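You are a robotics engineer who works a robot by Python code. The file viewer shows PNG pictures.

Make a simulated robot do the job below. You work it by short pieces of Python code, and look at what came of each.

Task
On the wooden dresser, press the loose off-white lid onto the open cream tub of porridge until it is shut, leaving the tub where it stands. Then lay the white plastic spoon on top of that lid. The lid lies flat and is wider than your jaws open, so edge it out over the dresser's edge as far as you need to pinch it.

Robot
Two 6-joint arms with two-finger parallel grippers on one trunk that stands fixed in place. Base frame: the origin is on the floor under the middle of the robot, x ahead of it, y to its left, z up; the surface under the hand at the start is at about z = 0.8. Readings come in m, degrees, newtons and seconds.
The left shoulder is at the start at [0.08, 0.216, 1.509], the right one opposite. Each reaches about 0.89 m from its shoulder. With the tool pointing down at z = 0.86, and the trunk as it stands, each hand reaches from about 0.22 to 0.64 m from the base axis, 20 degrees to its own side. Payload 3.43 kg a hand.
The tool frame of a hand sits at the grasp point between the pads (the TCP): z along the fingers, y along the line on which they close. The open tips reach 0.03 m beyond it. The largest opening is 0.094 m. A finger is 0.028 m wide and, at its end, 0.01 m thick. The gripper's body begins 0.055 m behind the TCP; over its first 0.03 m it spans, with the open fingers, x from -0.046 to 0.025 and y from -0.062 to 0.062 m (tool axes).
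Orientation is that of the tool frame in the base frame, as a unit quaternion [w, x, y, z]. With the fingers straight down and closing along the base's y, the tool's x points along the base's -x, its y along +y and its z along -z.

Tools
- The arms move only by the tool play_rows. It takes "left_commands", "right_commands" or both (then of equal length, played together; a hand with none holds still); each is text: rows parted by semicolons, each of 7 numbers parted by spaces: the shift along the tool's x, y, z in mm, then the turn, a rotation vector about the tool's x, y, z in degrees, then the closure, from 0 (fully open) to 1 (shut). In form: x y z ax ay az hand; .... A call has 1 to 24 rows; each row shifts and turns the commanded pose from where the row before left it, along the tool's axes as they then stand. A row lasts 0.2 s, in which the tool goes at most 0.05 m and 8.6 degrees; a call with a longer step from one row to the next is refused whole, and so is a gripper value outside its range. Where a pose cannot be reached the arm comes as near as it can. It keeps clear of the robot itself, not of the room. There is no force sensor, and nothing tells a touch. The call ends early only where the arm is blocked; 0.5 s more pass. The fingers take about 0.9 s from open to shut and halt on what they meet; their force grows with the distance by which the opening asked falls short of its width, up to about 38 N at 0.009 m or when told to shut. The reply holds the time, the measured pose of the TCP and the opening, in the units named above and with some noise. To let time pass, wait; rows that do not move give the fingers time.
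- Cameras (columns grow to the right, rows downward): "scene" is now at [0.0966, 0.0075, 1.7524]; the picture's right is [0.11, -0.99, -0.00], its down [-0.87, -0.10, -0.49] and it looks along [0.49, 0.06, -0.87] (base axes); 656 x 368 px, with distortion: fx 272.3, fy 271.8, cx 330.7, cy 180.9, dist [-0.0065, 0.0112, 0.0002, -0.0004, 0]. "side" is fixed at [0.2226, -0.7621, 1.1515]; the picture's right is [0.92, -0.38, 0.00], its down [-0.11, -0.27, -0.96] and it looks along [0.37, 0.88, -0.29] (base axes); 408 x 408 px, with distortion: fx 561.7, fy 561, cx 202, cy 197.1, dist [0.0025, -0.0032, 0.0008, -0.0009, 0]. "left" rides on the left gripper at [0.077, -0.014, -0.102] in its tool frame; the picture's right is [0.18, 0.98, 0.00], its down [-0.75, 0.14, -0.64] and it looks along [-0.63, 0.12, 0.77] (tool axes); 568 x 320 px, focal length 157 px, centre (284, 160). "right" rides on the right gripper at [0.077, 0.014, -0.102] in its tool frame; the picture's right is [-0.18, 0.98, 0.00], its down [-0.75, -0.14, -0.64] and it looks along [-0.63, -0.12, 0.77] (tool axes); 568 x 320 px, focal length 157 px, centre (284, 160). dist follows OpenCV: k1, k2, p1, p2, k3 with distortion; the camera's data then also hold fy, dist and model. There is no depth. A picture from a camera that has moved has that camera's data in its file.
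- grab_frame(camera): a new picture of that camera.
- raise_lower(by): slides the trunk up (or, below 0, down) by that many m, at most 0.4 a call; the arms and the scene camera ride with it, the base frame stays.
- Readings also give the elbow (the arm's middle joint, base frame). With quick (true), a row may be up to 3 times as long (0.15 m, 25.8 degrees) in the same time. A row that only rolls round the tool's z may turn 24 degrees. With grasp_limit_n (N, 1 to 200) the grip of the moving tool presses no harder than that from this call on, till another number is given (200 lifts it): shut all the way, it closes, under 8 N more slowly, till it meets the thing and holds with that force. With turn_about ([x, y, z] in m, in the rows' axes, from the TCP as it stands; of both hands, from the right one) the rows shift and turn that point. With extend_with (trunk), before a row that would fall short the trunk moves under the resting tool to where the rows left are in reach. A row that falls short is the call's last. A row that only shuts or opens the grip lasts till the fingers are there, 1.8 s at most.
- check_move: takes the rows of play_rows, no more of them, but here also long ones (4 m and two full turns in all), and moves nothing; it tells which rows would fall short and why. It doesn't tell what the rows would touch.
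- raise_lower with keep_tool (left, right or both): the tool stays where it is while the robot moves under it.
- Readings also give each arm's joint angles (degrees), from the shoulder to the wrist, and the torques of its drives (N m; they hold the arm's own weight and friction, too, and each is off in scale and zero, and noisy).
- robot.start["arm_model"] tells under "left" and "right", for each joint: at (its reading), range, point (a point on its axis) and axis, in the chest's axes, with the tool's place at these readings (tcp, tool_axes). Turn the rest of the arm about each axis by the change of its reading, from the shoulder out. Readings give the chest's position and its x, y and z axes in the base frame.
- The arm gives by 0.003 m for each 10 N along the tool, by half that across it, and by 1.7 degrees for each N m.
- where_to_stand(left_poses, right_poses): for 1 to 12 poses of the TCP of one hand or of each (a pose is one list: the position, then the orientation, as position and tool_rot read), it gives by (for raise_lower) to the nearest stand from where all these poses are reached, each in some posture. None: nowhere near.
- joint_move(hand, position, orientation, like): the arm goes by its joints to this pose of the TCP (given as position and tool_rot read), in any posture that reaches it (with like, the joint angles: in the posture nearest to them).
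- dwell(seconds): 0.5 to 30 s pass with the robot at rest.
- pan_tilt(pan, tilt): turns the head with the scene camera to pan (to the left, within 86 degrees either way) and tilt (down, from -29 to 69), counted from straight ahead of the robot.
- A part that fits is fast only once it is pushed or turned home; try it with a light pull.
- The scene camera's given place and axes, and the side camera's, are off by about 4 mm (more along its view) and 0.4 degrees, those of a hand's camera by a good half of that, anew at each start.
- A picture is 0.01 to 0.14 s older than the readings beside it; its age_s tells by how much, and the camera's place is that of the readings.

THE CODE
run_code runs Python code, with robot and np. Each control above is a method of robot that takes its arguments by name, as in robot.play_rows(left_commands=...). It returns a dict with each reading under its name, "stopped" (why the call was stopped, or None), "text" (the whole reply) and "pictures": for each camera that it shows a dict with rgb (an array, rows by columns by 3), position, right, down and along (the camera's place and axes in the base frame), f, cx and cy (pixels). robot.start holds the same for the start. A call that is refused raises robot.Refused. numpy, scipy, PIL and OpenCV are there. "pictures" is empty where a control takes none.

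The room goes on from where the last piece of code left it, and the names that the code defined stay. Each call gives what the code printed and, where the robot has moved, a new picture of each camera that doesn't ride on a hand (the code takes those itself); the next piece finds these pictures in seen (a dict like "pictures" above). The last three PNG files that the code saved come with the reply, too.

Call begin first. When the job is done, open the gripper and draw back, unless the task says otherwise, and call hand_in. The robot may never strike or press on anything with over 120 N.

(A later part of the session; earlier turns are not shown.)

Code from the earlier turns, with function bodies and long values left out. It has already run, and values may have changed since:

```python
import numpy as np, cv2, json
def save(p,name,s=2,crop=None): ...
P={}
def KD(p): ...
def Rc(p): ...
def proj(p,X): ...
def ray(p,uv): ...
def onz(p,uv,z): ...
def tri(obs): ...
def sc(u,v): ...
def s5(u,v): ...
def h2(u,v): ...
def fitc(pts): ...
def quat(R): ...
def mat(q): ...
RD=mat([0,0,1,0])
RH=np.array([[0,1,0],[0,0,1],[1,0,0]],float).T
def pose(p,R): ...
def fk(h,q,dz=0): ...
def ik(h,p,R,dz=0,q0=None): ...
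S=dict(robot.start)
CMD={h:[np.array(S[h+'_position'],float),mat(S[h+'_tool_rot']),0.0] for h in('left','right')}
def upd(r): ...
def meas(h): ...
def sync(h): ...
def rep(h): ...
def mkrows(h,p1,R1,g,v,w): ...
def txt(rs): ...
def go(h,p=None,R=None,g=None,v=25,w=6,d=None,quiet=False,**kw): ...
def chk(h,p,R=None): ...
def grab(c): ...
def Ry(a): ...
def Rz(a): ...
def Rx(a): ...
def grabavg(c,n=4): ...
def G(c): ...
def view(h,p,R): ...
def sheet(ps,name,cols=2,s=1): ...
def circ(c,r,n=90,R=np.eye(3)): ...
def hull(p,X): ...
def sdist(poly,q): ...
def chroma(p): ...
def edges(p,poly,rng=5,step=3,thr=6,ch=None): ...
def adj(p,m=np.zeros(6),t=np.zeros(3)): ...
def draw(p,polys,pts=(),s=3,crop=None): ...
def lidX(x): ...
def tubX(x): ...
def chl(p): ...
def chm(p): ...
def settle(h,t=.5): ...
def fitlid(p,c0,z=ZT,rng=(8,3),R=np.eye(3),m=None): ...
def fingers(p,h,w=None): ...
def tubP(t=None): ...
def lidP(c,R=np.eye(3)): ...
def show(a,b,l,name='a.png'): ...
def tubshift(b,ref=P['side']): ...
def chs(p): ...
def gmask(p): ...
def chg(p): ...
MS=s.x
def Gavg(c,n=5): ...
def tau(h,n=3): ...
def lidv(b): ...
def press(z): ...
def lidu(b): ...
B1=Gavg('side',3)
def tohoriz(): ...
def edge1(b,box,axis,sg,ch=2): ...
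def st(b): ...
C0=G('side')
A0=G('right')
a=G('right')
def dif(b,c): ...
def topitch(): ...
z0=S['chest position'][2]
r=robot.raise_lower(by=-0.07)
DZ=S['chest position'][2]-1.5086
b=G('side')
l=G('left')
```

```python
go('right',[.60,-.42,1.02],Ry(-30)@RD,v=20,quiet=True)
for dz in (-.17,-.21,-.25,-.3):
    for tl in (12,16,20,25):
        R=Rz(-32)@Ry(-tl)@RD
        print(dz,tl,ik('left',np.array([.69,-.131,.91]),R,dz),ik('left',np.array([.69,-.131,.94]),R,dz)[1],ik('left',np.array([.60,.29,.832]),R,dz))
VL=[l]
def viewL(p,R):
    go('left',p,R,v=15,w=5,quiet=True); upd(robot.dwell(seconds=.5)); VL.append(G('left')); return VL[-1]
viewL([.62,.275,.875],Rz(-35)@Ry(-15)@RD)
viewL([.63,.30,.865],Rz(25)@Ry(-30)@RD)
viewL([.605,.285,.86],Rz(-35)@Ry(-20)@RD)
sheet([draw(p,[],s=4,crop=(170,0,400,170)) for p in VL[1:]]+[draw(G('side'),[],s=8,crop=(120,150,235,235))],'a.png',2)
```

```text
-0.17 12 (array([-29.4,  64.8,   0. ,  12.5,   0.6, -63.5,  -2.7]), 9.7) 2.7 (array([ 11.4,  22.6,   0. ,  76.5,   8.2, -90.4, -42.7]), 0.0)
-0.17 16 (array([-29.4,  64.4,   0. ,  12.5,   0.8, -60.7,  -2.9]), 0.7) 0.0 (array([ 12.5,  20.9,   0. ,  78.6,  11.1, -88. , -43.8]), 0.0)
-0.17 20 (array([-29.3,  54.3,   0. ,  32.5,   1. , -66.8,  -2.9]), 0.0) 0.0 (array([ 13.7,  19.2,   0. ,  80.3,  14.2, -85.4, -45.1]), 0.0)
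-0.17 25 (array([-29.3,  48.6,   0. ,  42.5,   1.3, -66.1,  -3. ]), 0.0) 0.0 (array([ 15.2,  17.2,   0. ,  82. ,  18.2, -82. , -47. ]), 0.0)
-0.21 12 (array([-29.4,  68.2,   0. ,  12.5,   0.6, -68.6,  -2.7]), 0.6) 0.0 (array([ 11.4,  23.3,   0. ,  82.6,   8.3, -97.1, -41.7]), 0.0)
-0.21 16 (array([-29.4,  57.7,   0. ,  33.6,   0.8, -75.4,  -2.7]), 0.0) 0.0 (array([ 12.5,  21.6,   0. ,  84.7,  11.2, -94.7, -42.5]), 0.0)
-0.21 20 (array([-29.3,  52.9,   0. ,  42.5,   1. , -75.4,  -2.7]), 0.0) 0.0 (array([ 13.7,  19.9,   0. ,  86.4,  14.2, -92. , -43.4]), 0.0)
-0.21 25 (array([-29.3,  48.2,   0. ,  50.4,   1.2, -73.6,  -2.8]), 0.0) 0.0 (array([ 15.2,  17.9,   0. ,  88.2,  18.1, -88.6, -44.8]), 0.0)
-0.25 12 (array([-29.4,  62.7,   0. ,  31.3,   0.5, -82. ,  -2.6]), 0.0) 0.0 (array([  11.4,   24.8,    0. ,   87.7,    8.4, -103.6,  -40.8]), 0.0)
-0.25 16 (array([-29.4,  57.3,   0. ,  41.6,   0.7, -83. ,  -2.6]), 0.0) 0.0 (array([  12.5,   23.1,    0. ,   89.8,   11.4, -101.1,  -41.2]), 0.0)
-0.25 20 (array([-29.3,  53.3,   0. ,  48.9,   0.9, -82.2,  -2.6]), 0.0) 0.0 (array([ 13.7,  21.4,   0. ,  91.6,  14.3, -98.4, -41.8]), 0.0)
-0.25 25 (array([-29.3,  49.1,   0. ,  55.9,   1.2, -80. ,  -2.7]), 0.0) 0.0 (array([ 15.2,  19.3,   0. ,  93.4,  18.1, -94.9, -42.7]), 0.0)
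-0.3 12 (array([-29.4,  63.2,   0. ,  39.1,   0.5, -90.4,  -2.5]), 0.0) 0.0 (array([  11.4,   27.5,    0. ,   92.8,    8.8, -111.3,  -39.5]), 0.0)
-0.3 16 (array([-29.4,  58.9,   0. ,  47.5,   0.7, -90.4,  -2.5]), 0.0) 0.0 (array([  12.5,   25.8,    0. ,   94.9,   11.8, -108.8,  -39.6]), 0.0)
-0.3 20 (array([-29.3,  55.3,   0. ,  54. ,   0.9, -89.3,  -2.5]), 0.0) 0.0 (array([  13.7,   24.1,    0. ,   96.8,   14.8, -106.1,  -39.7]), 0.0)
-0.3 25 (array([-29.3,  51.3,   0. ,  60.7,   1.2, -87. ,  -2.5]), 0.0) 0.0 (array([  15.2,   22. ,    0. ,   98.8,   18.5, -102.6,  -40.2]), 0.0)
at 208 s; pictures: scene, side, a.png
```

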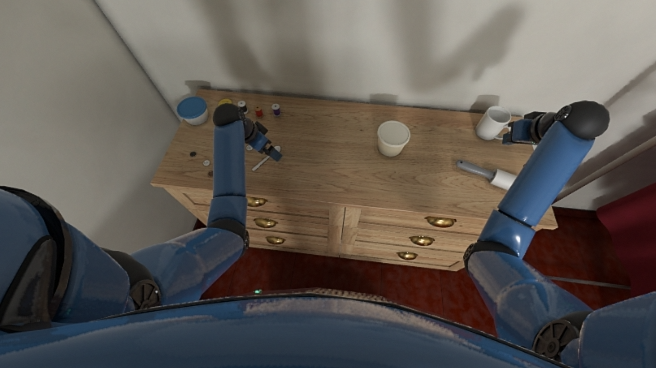

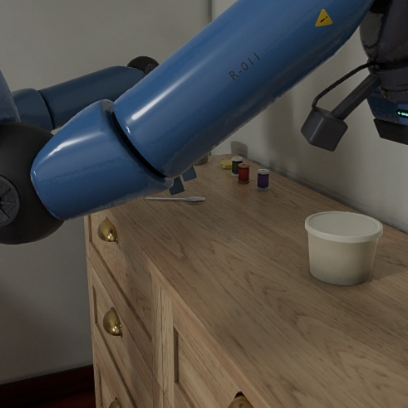

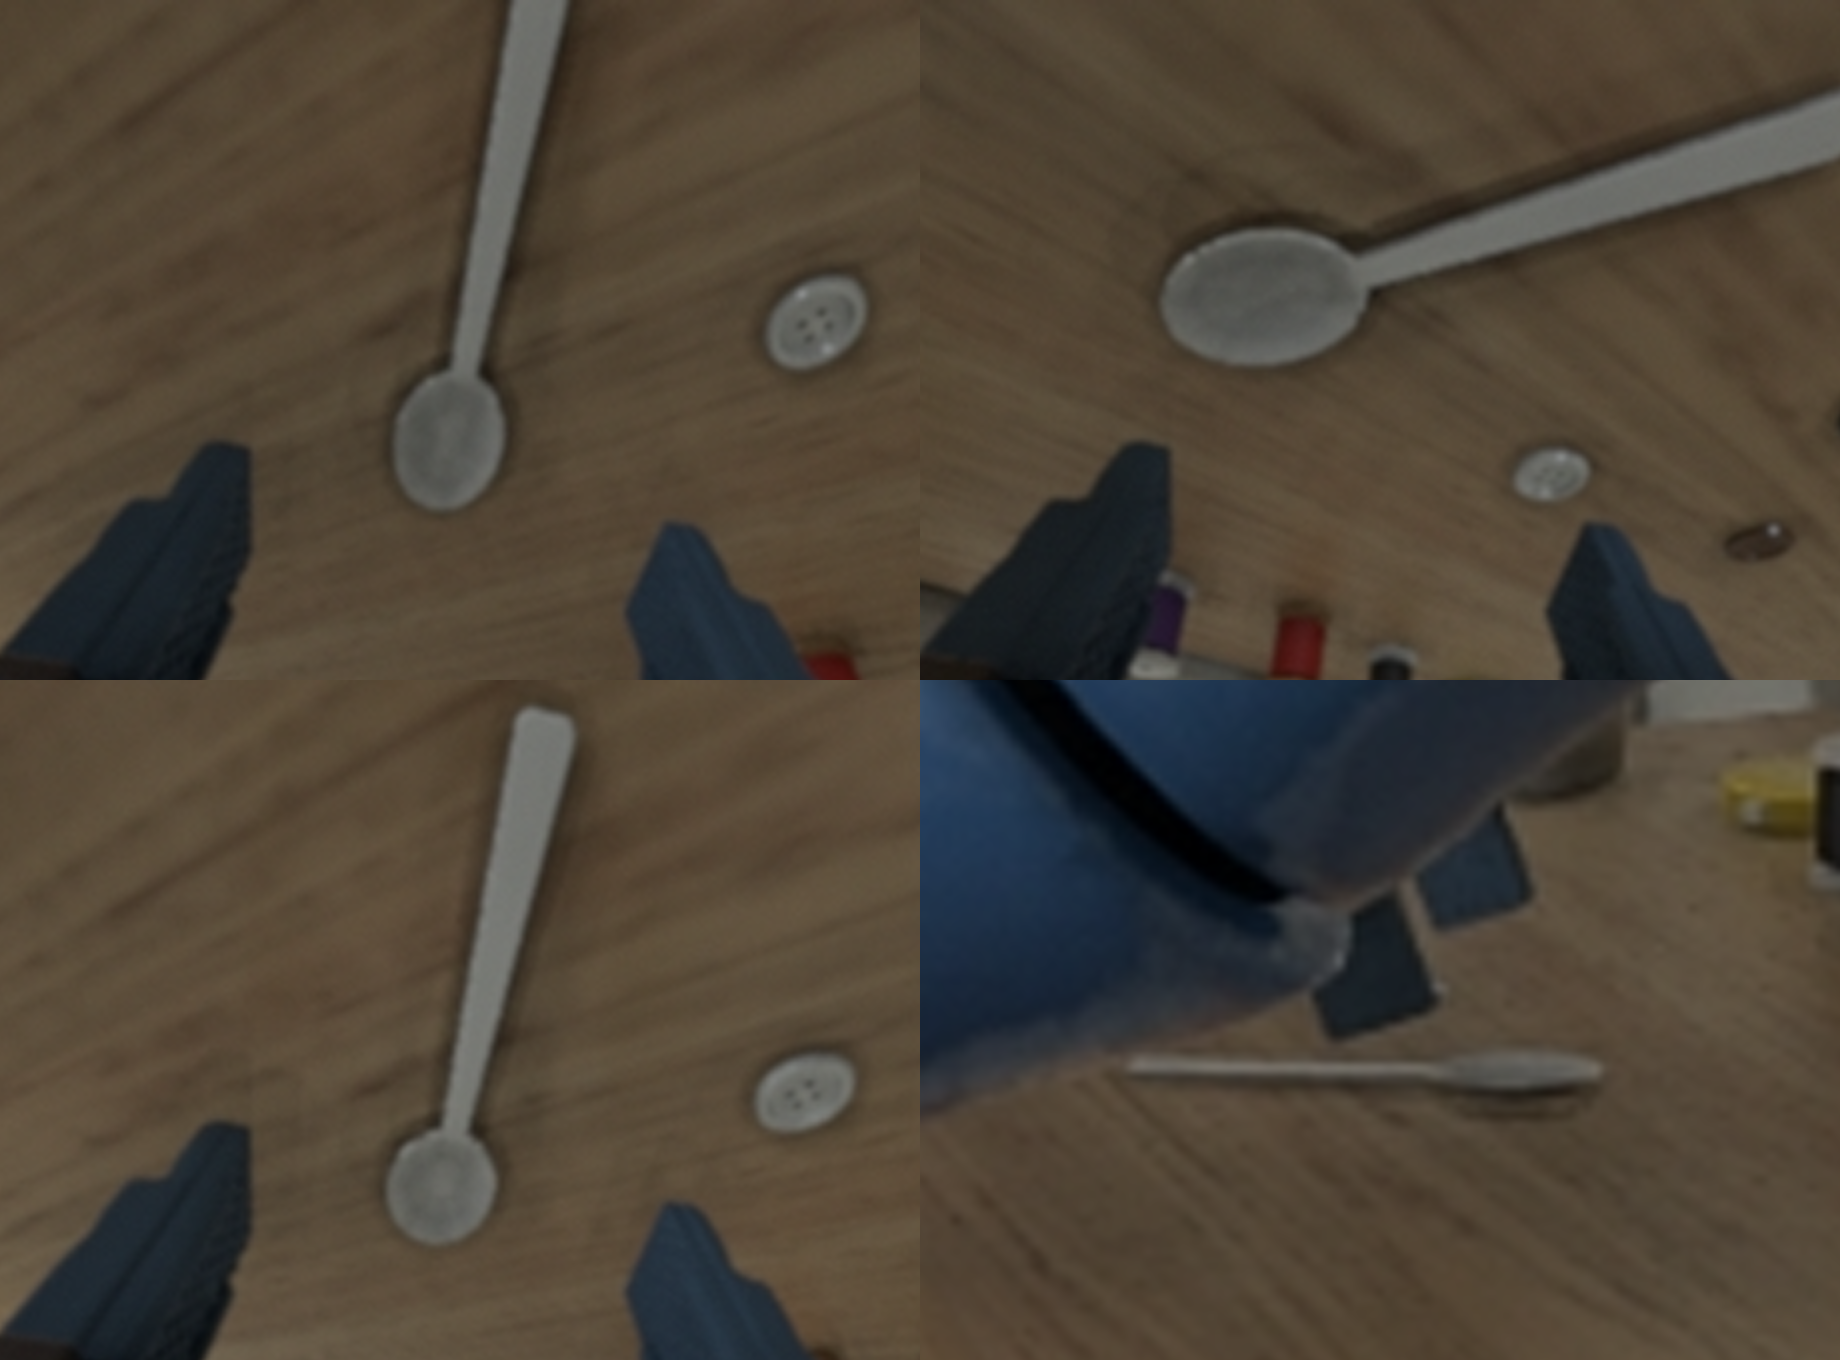

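```python
def c4(u,v,k): return (170+((u-920*(k%2))+.5)/4-.5,((v-680*(k//2))+.5)/4-.5)
sd=adj(P['side'],MS)
def s5b(u,v): return (60+(u+.5)/5-.5,120+(v+.5)/5-.5)
print('tip',tri([(VL[1],c4(439,511,0)),(VL[2],c4(1162,312,1)),(VL[3],c4(435,1245,2)),(VL[0],h2(631,236))]))
print('neck',tri([(VL[1],c4(464,372,0)),(VL[2],c4(1362,274,1)),(VL[3],c4(455,1133,2)),(VL[0],h2(685,198))]))
print('end',tri([(VL[3],c4(549,710,2)),(VL[0],h2(826,99)),(P['left'],h2(717,180))]))
print('button',tri([(VL[1],c4(816,322,0)),(VL[2],c4(1552,475,1)),(VL[3],c4(805,1093,2)),(VL[0],h2(768,241))]))
print('side: tip',onz(sd,s5b(726,394),.807),'neck',onz(sd,s5b(625,395),.806),'end',onz(sd,s5b(430,392),.803))
print(ik('right',np.array([.56,-.25,1.16]),Ry(-60)@RD,DZ)); chk('right',[.56,-.25,1.16],Ry(-60)@RD)
go('right',[.56,-.25,1.16],Ry(-60)@RD,v=20)
```

```text
tip (array([0.6504, 0.2515, 0.8081]), [array([-0.2, -0.3]), array([2.5, 3. ]), array([-1. , -1.1]), array([-1.3,  0.4])])
neck (array([0.6117, 0.2781, 0.8081]), [array([0.1, 0.8]), array([ 0.8, -1.4]), array([-0.1, -0.1]), array([0. , 0.4])])
end (array([0.5453, 0.3252, 0.8022]), [array([0.3, 0.9]), array([-0.4,  0.4]), array([ 0.2, -0.4])])
button (array([0.6356, 0.3603, 0.8032]), [array([0.2, 0.6]), array([ 0.3, -1. ]), array([-0.4,  0.1]), array([0.3, 0.4])])
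side: tip [[0.6504 0.2559 0.807 ]] neck [[0.6126 0.2731 0.806 ]] end [[0.5422 0.3163 0.803 ]]
(array([  6.4,  14.3,   0. , 138.4,   5.6, -92.9,  -2.9]), 0.0)
every row is in reach
right pos [ 0.5606 -0.2483  1.1589] err mm [ 0.6  1.7 -1.1] rot err [-0.04 -0.   -0.16] w 0.0 q [6.1, 14.3, 0.0, 138.5, 5.1, -93.0, -2.8] tau [0.31, 11.77, -0.42, 4.81, 0.14, 1.01, -0.06] stopped None
at 211 s; pictures: scene, side
```

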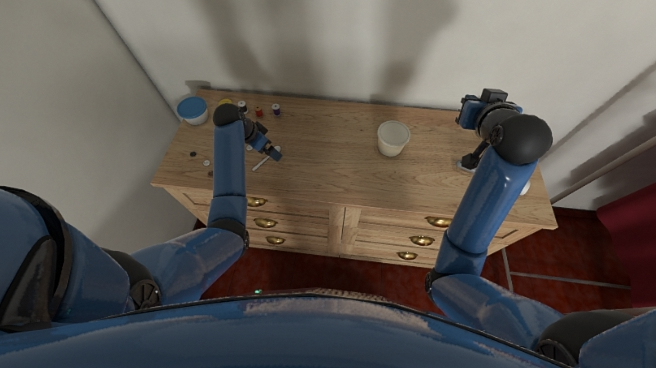

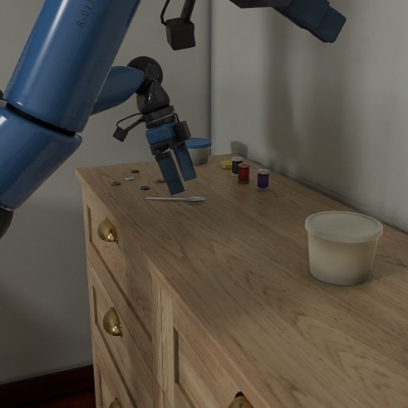

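```python
RS=Rz(-35)@Ry(-12)@RD; tipc=np.array([.6042,.2838,.8042]); PS=tipc-.03*RS[:,2]; print(PS)
CMD['left'][0]+=[.0012,0,.0008]
go('left',PS+[0,0,.025],RS,g=.66,v=8,w=3)
go('left',PS+[0,0,.008],RS,v=4); tl0=tau('left',3); rep('left')
l=G('left'); b=G('side')
sp=np.array([[.5453,.3252,.802],[.6117,.2781,.807],[.650,.2515,.808]])
sheet([draw(l,[proj(l,sp)]+[proj(l,k) for k in fingers(l,'left')],s=5,crop=(200,0,380,170)),draw(b,[],s=8,crop=(120,140,235,235))],'a.png',2)
```

```text
[0.5991 0.2874 0.8335]
left pos [0.5994 0.2875 0.8599] err mm [0.3 0.1 1.4] rot err [ 0.15 -0.09 -0.1 ] w 0.032 q [11.3, 23.1, 0.0, 81.1, 8.6, -95.6, -44.8] tau [1.02, 16.75, -0.76, 7.72, -0.02, 0.0, 0.12] stopped None
left pos [0.6001 0.2895 0.842 ] err mm [1.  2.1 0.5] rot err [ 0.05 -0.06 -0.11] w 0.032 q [11.4, 22.8, 0.0, 78.2, 8.6, -92.5, -45.5] tau [1.0, 16.93, -0.33, 7.52, -0.02, -0.05, 0.13] stopped None
left pos [0.6001 0.2896 0.8425] err mm [1.  2.2 1. ] rot err [ 0.15 -0.09 -0.1 ] w 0.032 q [11.4, 22.8, 0.0, 78.3, 8.6, -92.6, -45.4] tau [0.81, 16.86, -0.61, 7.78, 0.0, -0.06, 0.14] stopped None
at 215 s; pictures: scene, side, a.png
```

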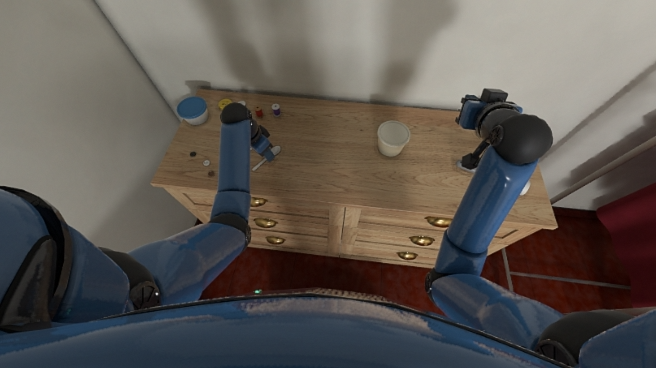

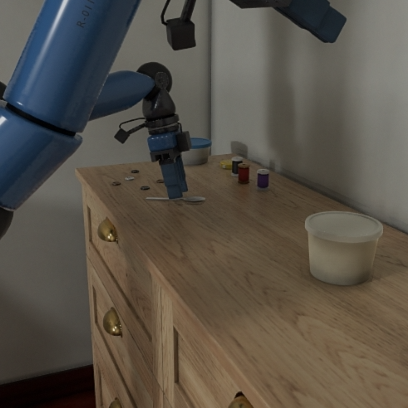

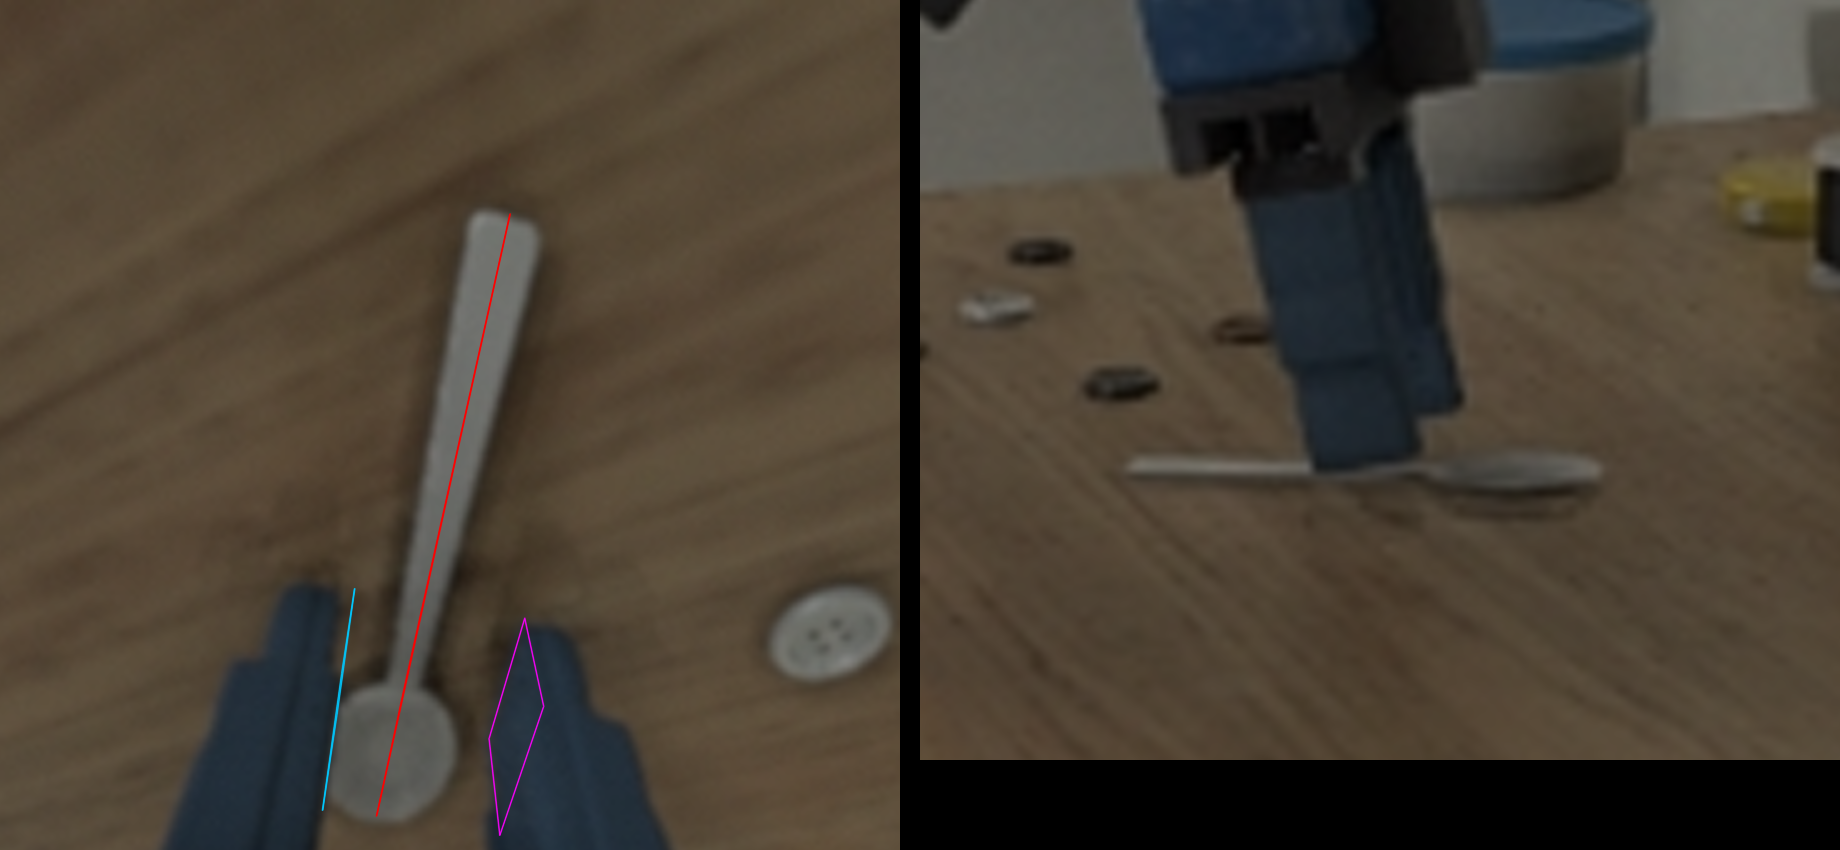

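```python
tipc=np.array([.5961,.2896,.8040]); PS=tipc-.03*RS[:,2]; print(PS)
CMD['left'][0]+=[.0004,.0008,.0007]
go('left',PS+[0,0,.006],RS,v=4,quiet=True); tl0=tau('left',3)
go('left',PS,RS,v=2); t=tau('left',3)-tl0; print('F',-t[1]/.52,-t[3]/.36)
l0=G('left'); b0=G('side')
sheet([draw(l0,[],s=5,crop=(200,0,380,170)),draw(b0,[],s=8,crop=(120,140,235,235))],'a.png',2)
```

```text
[0.591  0.2932 0.8333]
left pos [0.5903 0.2917 0.8337] err mm [-0.7 -1.5  0.4] rot err [ 0.15 -0.09 -0.1 ] w 0.032 q [12.0, 21.4, 0.0, 78.7, 8.7, -91.7, -46.2] tau [0.79, 16.52, -0.33, 7.57, -0.05, -0.13, 0.14] stopped None
F -0.03846153846153764 0.42592592592592593
at 220 s; pictures: scene, side, a.png
```

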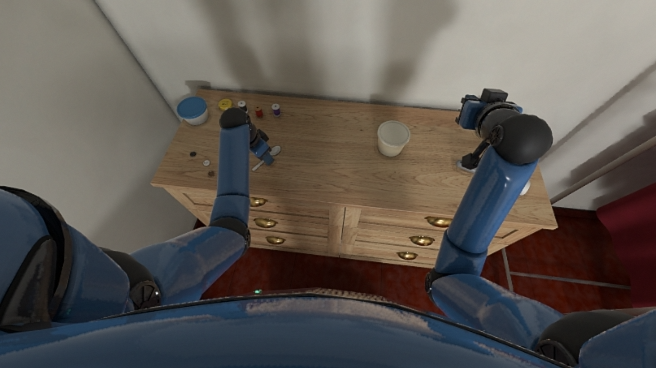

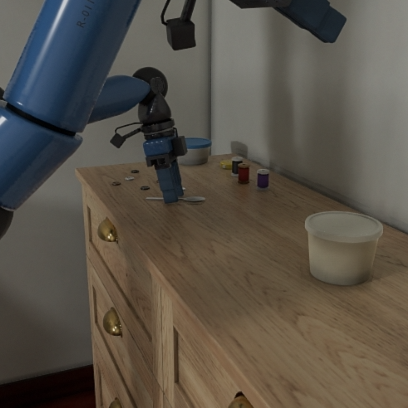

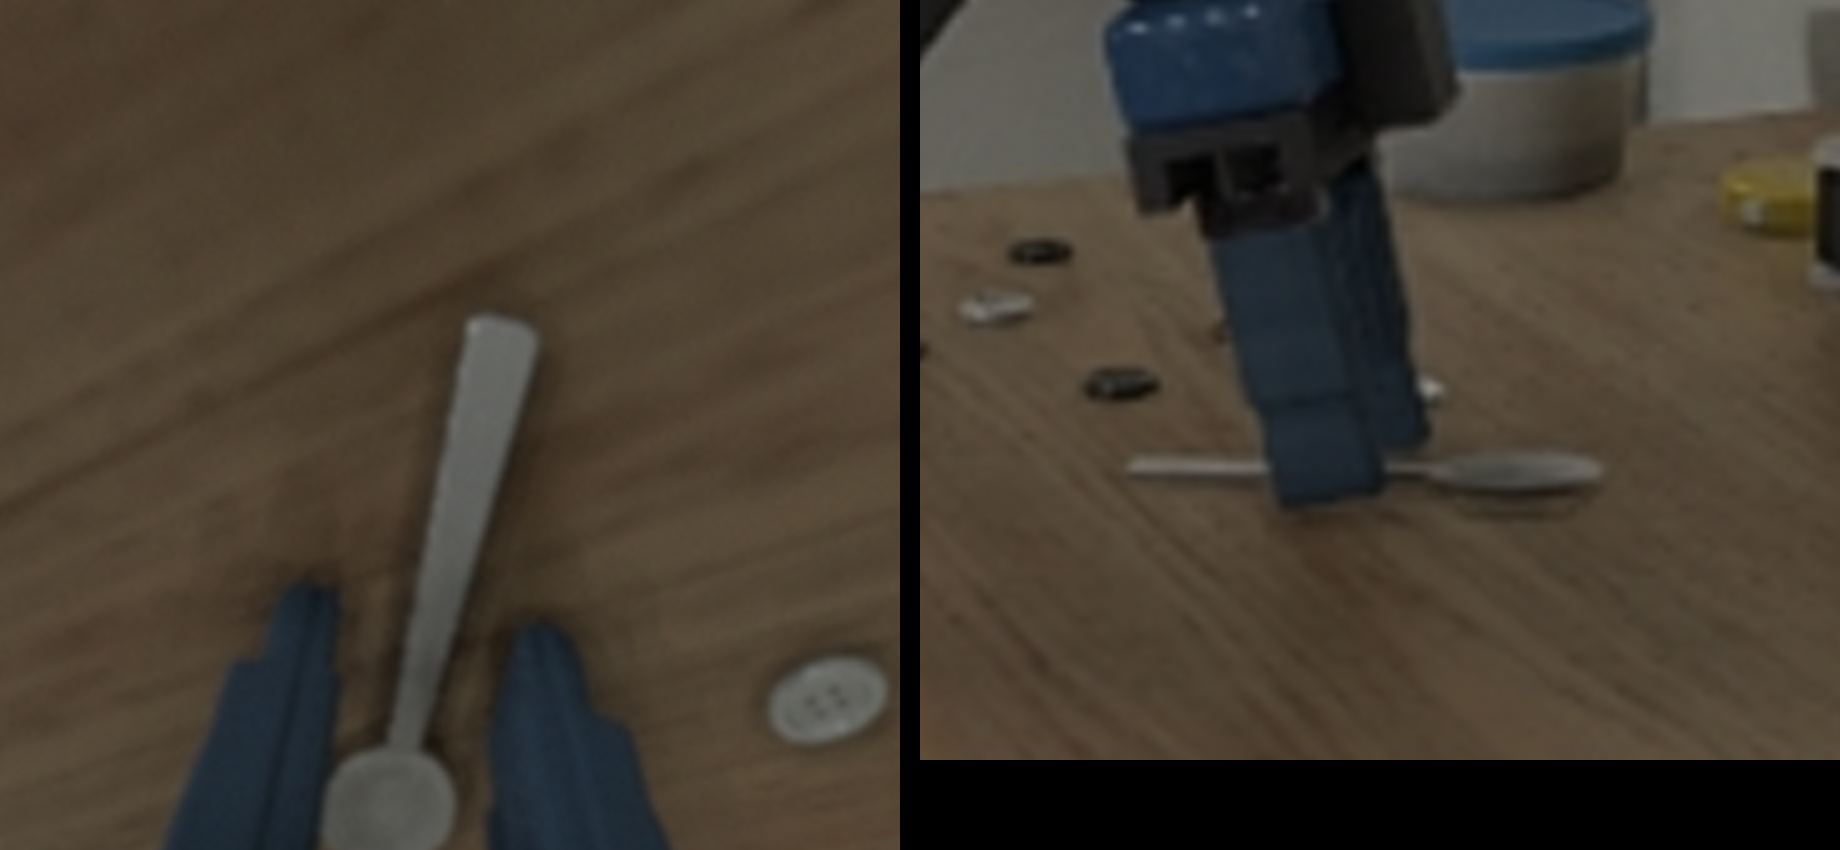

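```python
go('left',PS+[0,0,-.0008],RS,g=.78,v=2); t=tau('left',2)-tl0; print('F',-t[1]/.52,-t[3]/.36)
go('left',g=1.0,grasp_limit_n=14); settle('left',1.0)
l0=G('left'); b0=G('side')
go('left',d=[0,0,.025],v=4); settle('left')
l=G('left'); b=G('side')
sheet([draw(l0,[],s=4,crop=(200,0,380,170)),draw(b0,[],s=7,crop=(120,140,235,235)),draw(l,[],s=4,crop=(200,0,380,170)),draw(b,[],s=7,crop=(120,140,235,235))],'a.png',2)
```

```text
left pos [0.5884 0.2933 0.8328] err mm [-2.6  0.1  0.3] rot err [ 0.15 -0.09 -0.1 ] w 0.0212 q [12.0, 21.3, 0.0, 78.8, 8.7, -91.7, -46.2] tau [0.61, 16.43, -0.57, 8.03, 0.01, -0.06, 0.07] stopped None
F 0.11217948717948763 -0.07870370370370613
left pos [0.5888 0.2932 0.8328] err mm [-2.2  0.   0.3] rot err [0.28 0.   0.16] w 0.0064 q [12.0, 21.4, 0.0, 78.6, 8.6, -91.7, -46.1] tau [0.73, 15.85, -0.34, 7.33, -0.02, 0.04, 0.17] stopped None
left pos [0.5888 0.2932 0.8328] err mm [-2.2  0.   0.3] rot err [0.28 0.   0.16] w 0.0064 q [12.0, 21.4, 0.0, 78.6, 8.6, -91.7, -46.1] tau [0.69, 16.06, -0.09, 7.48, 0.0, -0.12, 0.08] stopped None
left pos [0.5912 0.2909 0.8566] err mm [ 0.2 -2.3 -0.9] rot err [ 0.05 -0.06 -0.11] w 0.0064 q [11.9, 21.9, 0.0, 82.2, 8.6, -95.6, -45.4] tau [0.97, 16.94, -0.54, 7.31, -0.03, -0.11, 0.21] stopped None
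left pos [0.5912 0.291  0.8563] err mm [ 0.2 -2.2 -1.2] rot err [ 0.09  0.05 -0.23] w 0.0064 q [11.9, 21.9, 0.0, 82.1, 8.6, -95.6, -45.4] tau [0.92, 16.6, -0.51, 7.34, -0.04, -0.05, 0.17] stopped None
at 226 s; pictures: scene, side, a.png
```

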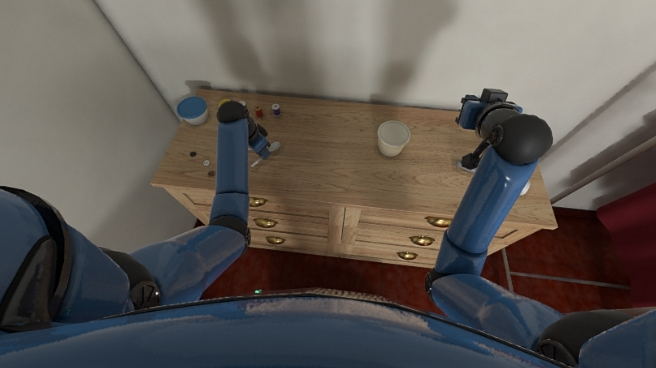

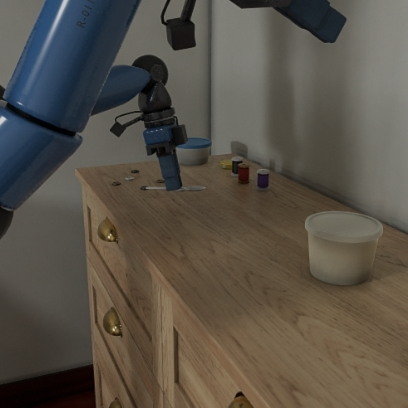

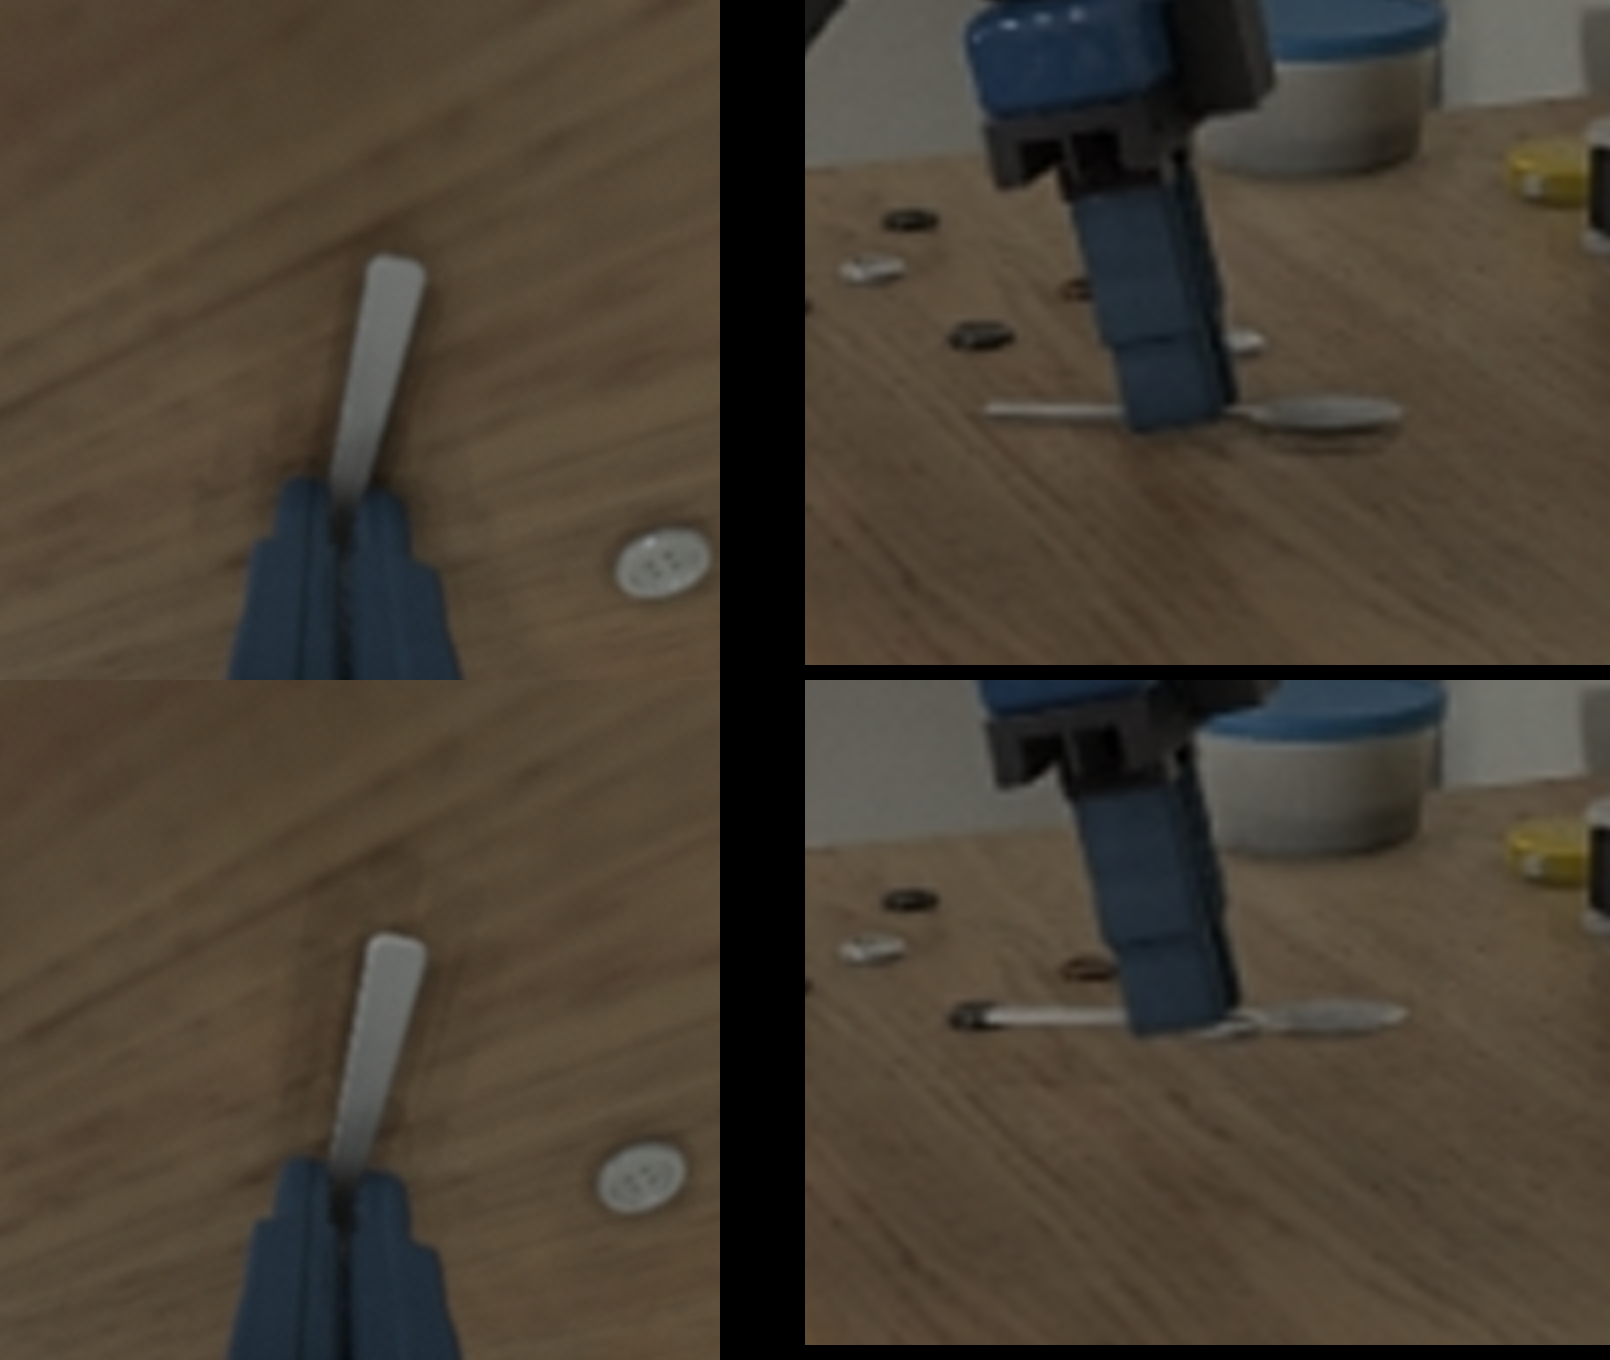

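```python
print(ik('left',np.array([.60,.27,.92]),RS,DZ),ik('left',np.array([.66,.0,.94]),RS,DZ),ik('left',np.array([.66,.0,.94]),RS,DZ-.08))
go('left',[.60,.27,.91],RS,v=10,quiet=True)
go('left',[.66,.0,.94],RS,v=14)
z0=S['chest position'][2]; p0=meas('right')[0]
r=robot.raise_lower(by=-0.08,keep_tool='left'); upd(r); DZ=S['chest position'][2]-1.5086; print(DZ,r['stopped'])
sync('right'); rep('left'); CMD['left'][0]=meas('left')[0]; rep('right')
u=np.array([np.cos(np.radians(35)),-np.sin(np.radians(35)),0])
LC=np.array([.7002,-.1365,0]); tipc=LC-.016*u; PP=tipc-.03*RS[:,2]; PP[2]=.9125; print(PP)
chk('left',PP+[0,0,.02],RS)
l=G('left'); b=G('side')
sheet([draw(l,[],s=4,crop=(180,0,400,170)),draw(b,[],s=5,crop=(200,150,400,297))],'a.png',2)
```

```text
(array([   9.3,   24.8,    0. ,   89.1,    8.6, -105.1,  -41.4]), 0.0) (array([-19.3,  40.2,   0. ,  66.3,   3.2, -94.9, -15.1]), 0.0) (array([ -19.3,   44.1,    0. ,   73.7,    3.4, -106.3,  -14.4]), 0.0)
left pos [0.6615 0.0012 0.9359] err mm [ 1.5  1.2 -4.1] rot err [ 0.29 -0.    0.05] w 0.0064 q [-19.2, 40.3, 0.0, 65.5, 3.1, -94.3, -15.3] tau [0.95, 20.72, -0.53, 7.94, -0.03, -0.05, 0.1] stopped None
-0.24949999999999983 None
left pos [0.6622 0.0002 0.9362] err mm [ 2.2  0.2 -3.8] rot err [ 0.19  0.02 -0.11] w 0.0064 q [-19.2, 44.2, 0.0, 73.1, 3.2, -105.7, -14.6] tau [0.87, 22.34, -0.06, 7.27, -0.16, -0.06, 0.14] stopped None
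right pos [ 0.5592 -0.2483  1.0804] err mm [0. 0. 0.] rot err [0. 0. 0.] w 0.0 q [6.2, 14.3, 0.0, 138.5, 5.2, -93.0, -2.8] tau [0.02, 10.89, -0.51, 4.76, 0.07, 1.06, -0.07] stopped None
[ 0.682  -0.1237  0.9125]
every row is in reach
at 234 s; pictures: scene, side, a.png
```

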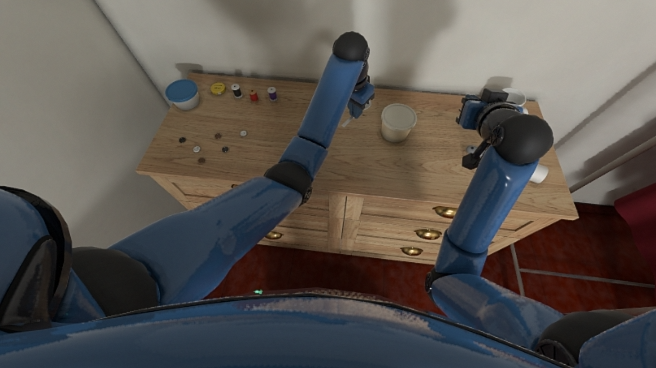

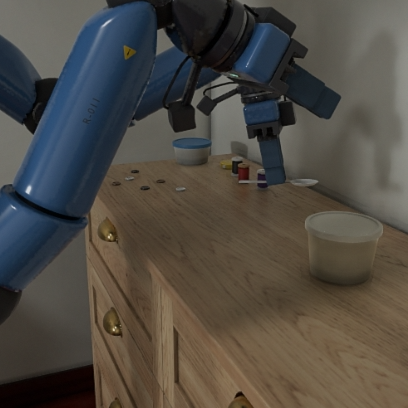

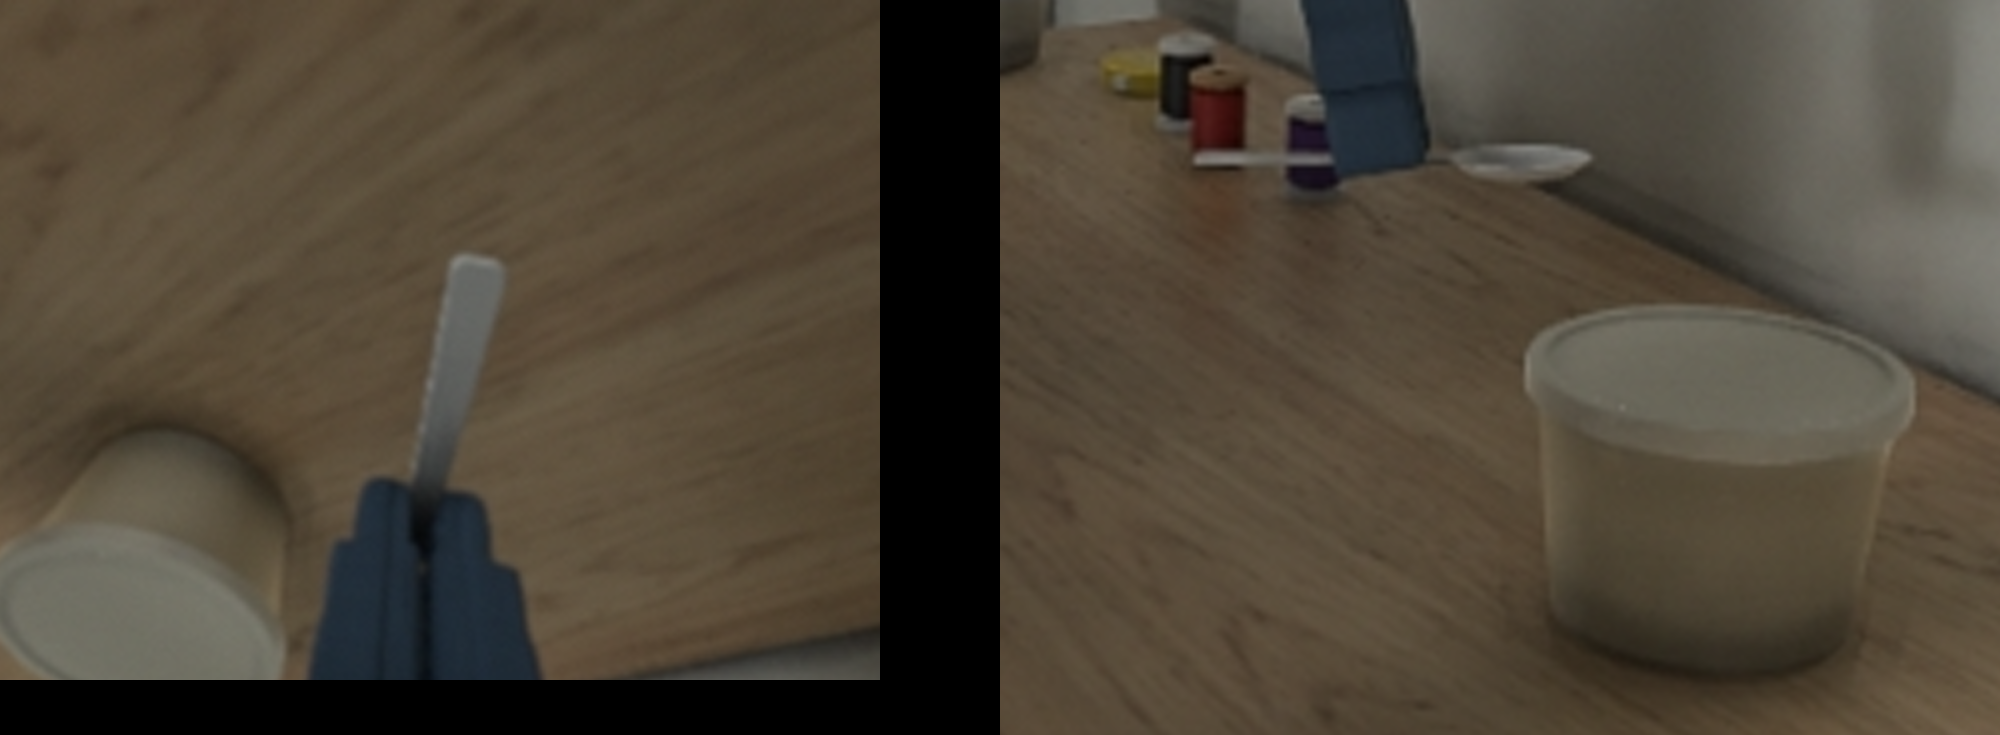

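```python
go('left',PP+[0,0,.024],RS,v=10)
go('left',PP+[0,0,.006],RS,v=3); tl0=tau('left',3); rep('left')
l=G('left'); b=G('side')
sheet([draw(l,[],s=4,crop=(180,0,400,190)),draw(b,[],s=7,crop=(270,180,400,290))],'a.png',2)
```

```text
left pos [ 0.6801 -0.1228  0.9348] err mm [-1.9  0.9 -1.7] rot err [ 0.19  0.02 -0.11] w 0.0064 q [-29.1, 58.7, 0.0, 44.1, 1.1, -90.9, -5.8] tau [0.33, 25.34, -0.55, 7.82, -0.15, 0.0, 0.21] stopped None
left pos [ 0.6798 -0.1232  0.9179] err mm [-2.2  0.5 -0.6] rot err [ 0.19  0.02 -0.11] w 0.0064 q [-29.1, 58.6, 0.0, 41.3, 1.1, -88.0, -5.9] tau [1.05, 24.88, -0.38, 7.86, -0.14, 0.01, 0.14] stopped None
left pos [ 0.6798 -0.123   0.9181] err mm [-2.2  0.7 -0.4] rot err [ 0.19  0.02 -0.11] w 0.0064 q [-29.0, 58.6, 0.0, 41.3, 1.1, -88.0, -5.9] tau [0.78, 25.13, -0.45, 7.34, -0.18, -0.02, 0.15] stopped None
at 240 s; pictures: scene, side, a.png
```

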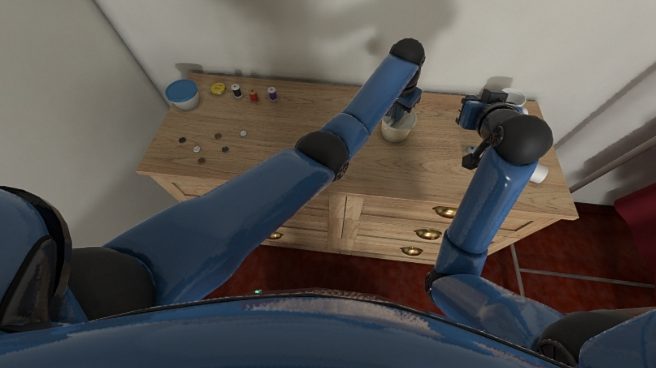

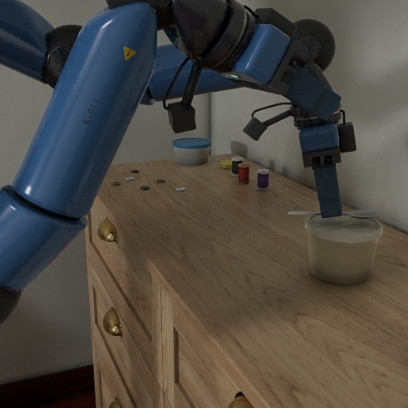

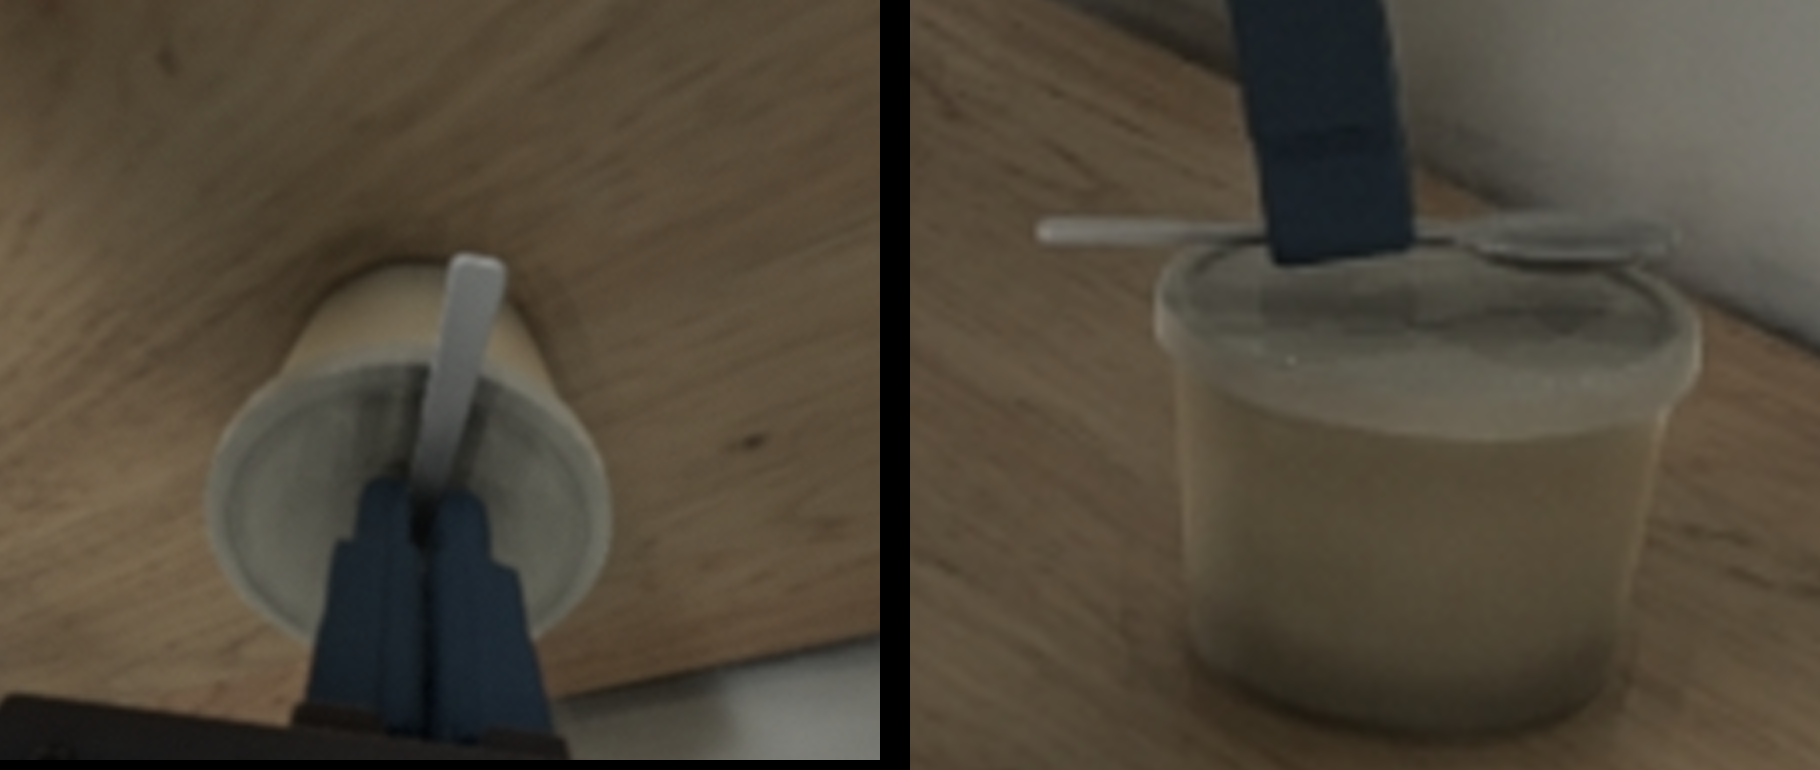

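```python
PP2=PP-.004*RS[:,1]+.002*u
go('left',PP2+[0,0,.004],RS,v=2,quiet=True)
go('left',PP2+[0,0,-.0003],RS,v=1.5); t=tau('left',3)-tl0; print('F',-t[1]/.68,-t[3]/.36)
l=G('left'); b=G('side')
sheet([draw(l,[],s=4,crop=(180,0,400,190)),draw(b,[],s=7,crop=(270,180,400,290))],'a.png',2)
```

```text
left pos [ 0.6798 -0.1262  0.9118] err mm [-1.5  2.  -0.4] rot err [ 0.19  0.02 -0.11] w 0.0064 q [-29.3, 58.7, 0.0, 39.9, 1.0, -86.8, -5.6] tau [0.91, 25.96, -0.69, 7.06, -0.21, 0.08, 0.12] stopped None
F 0.09803921568627415 -0.13888888888889087
at 244 s; pictures: scene, side, a.png
```

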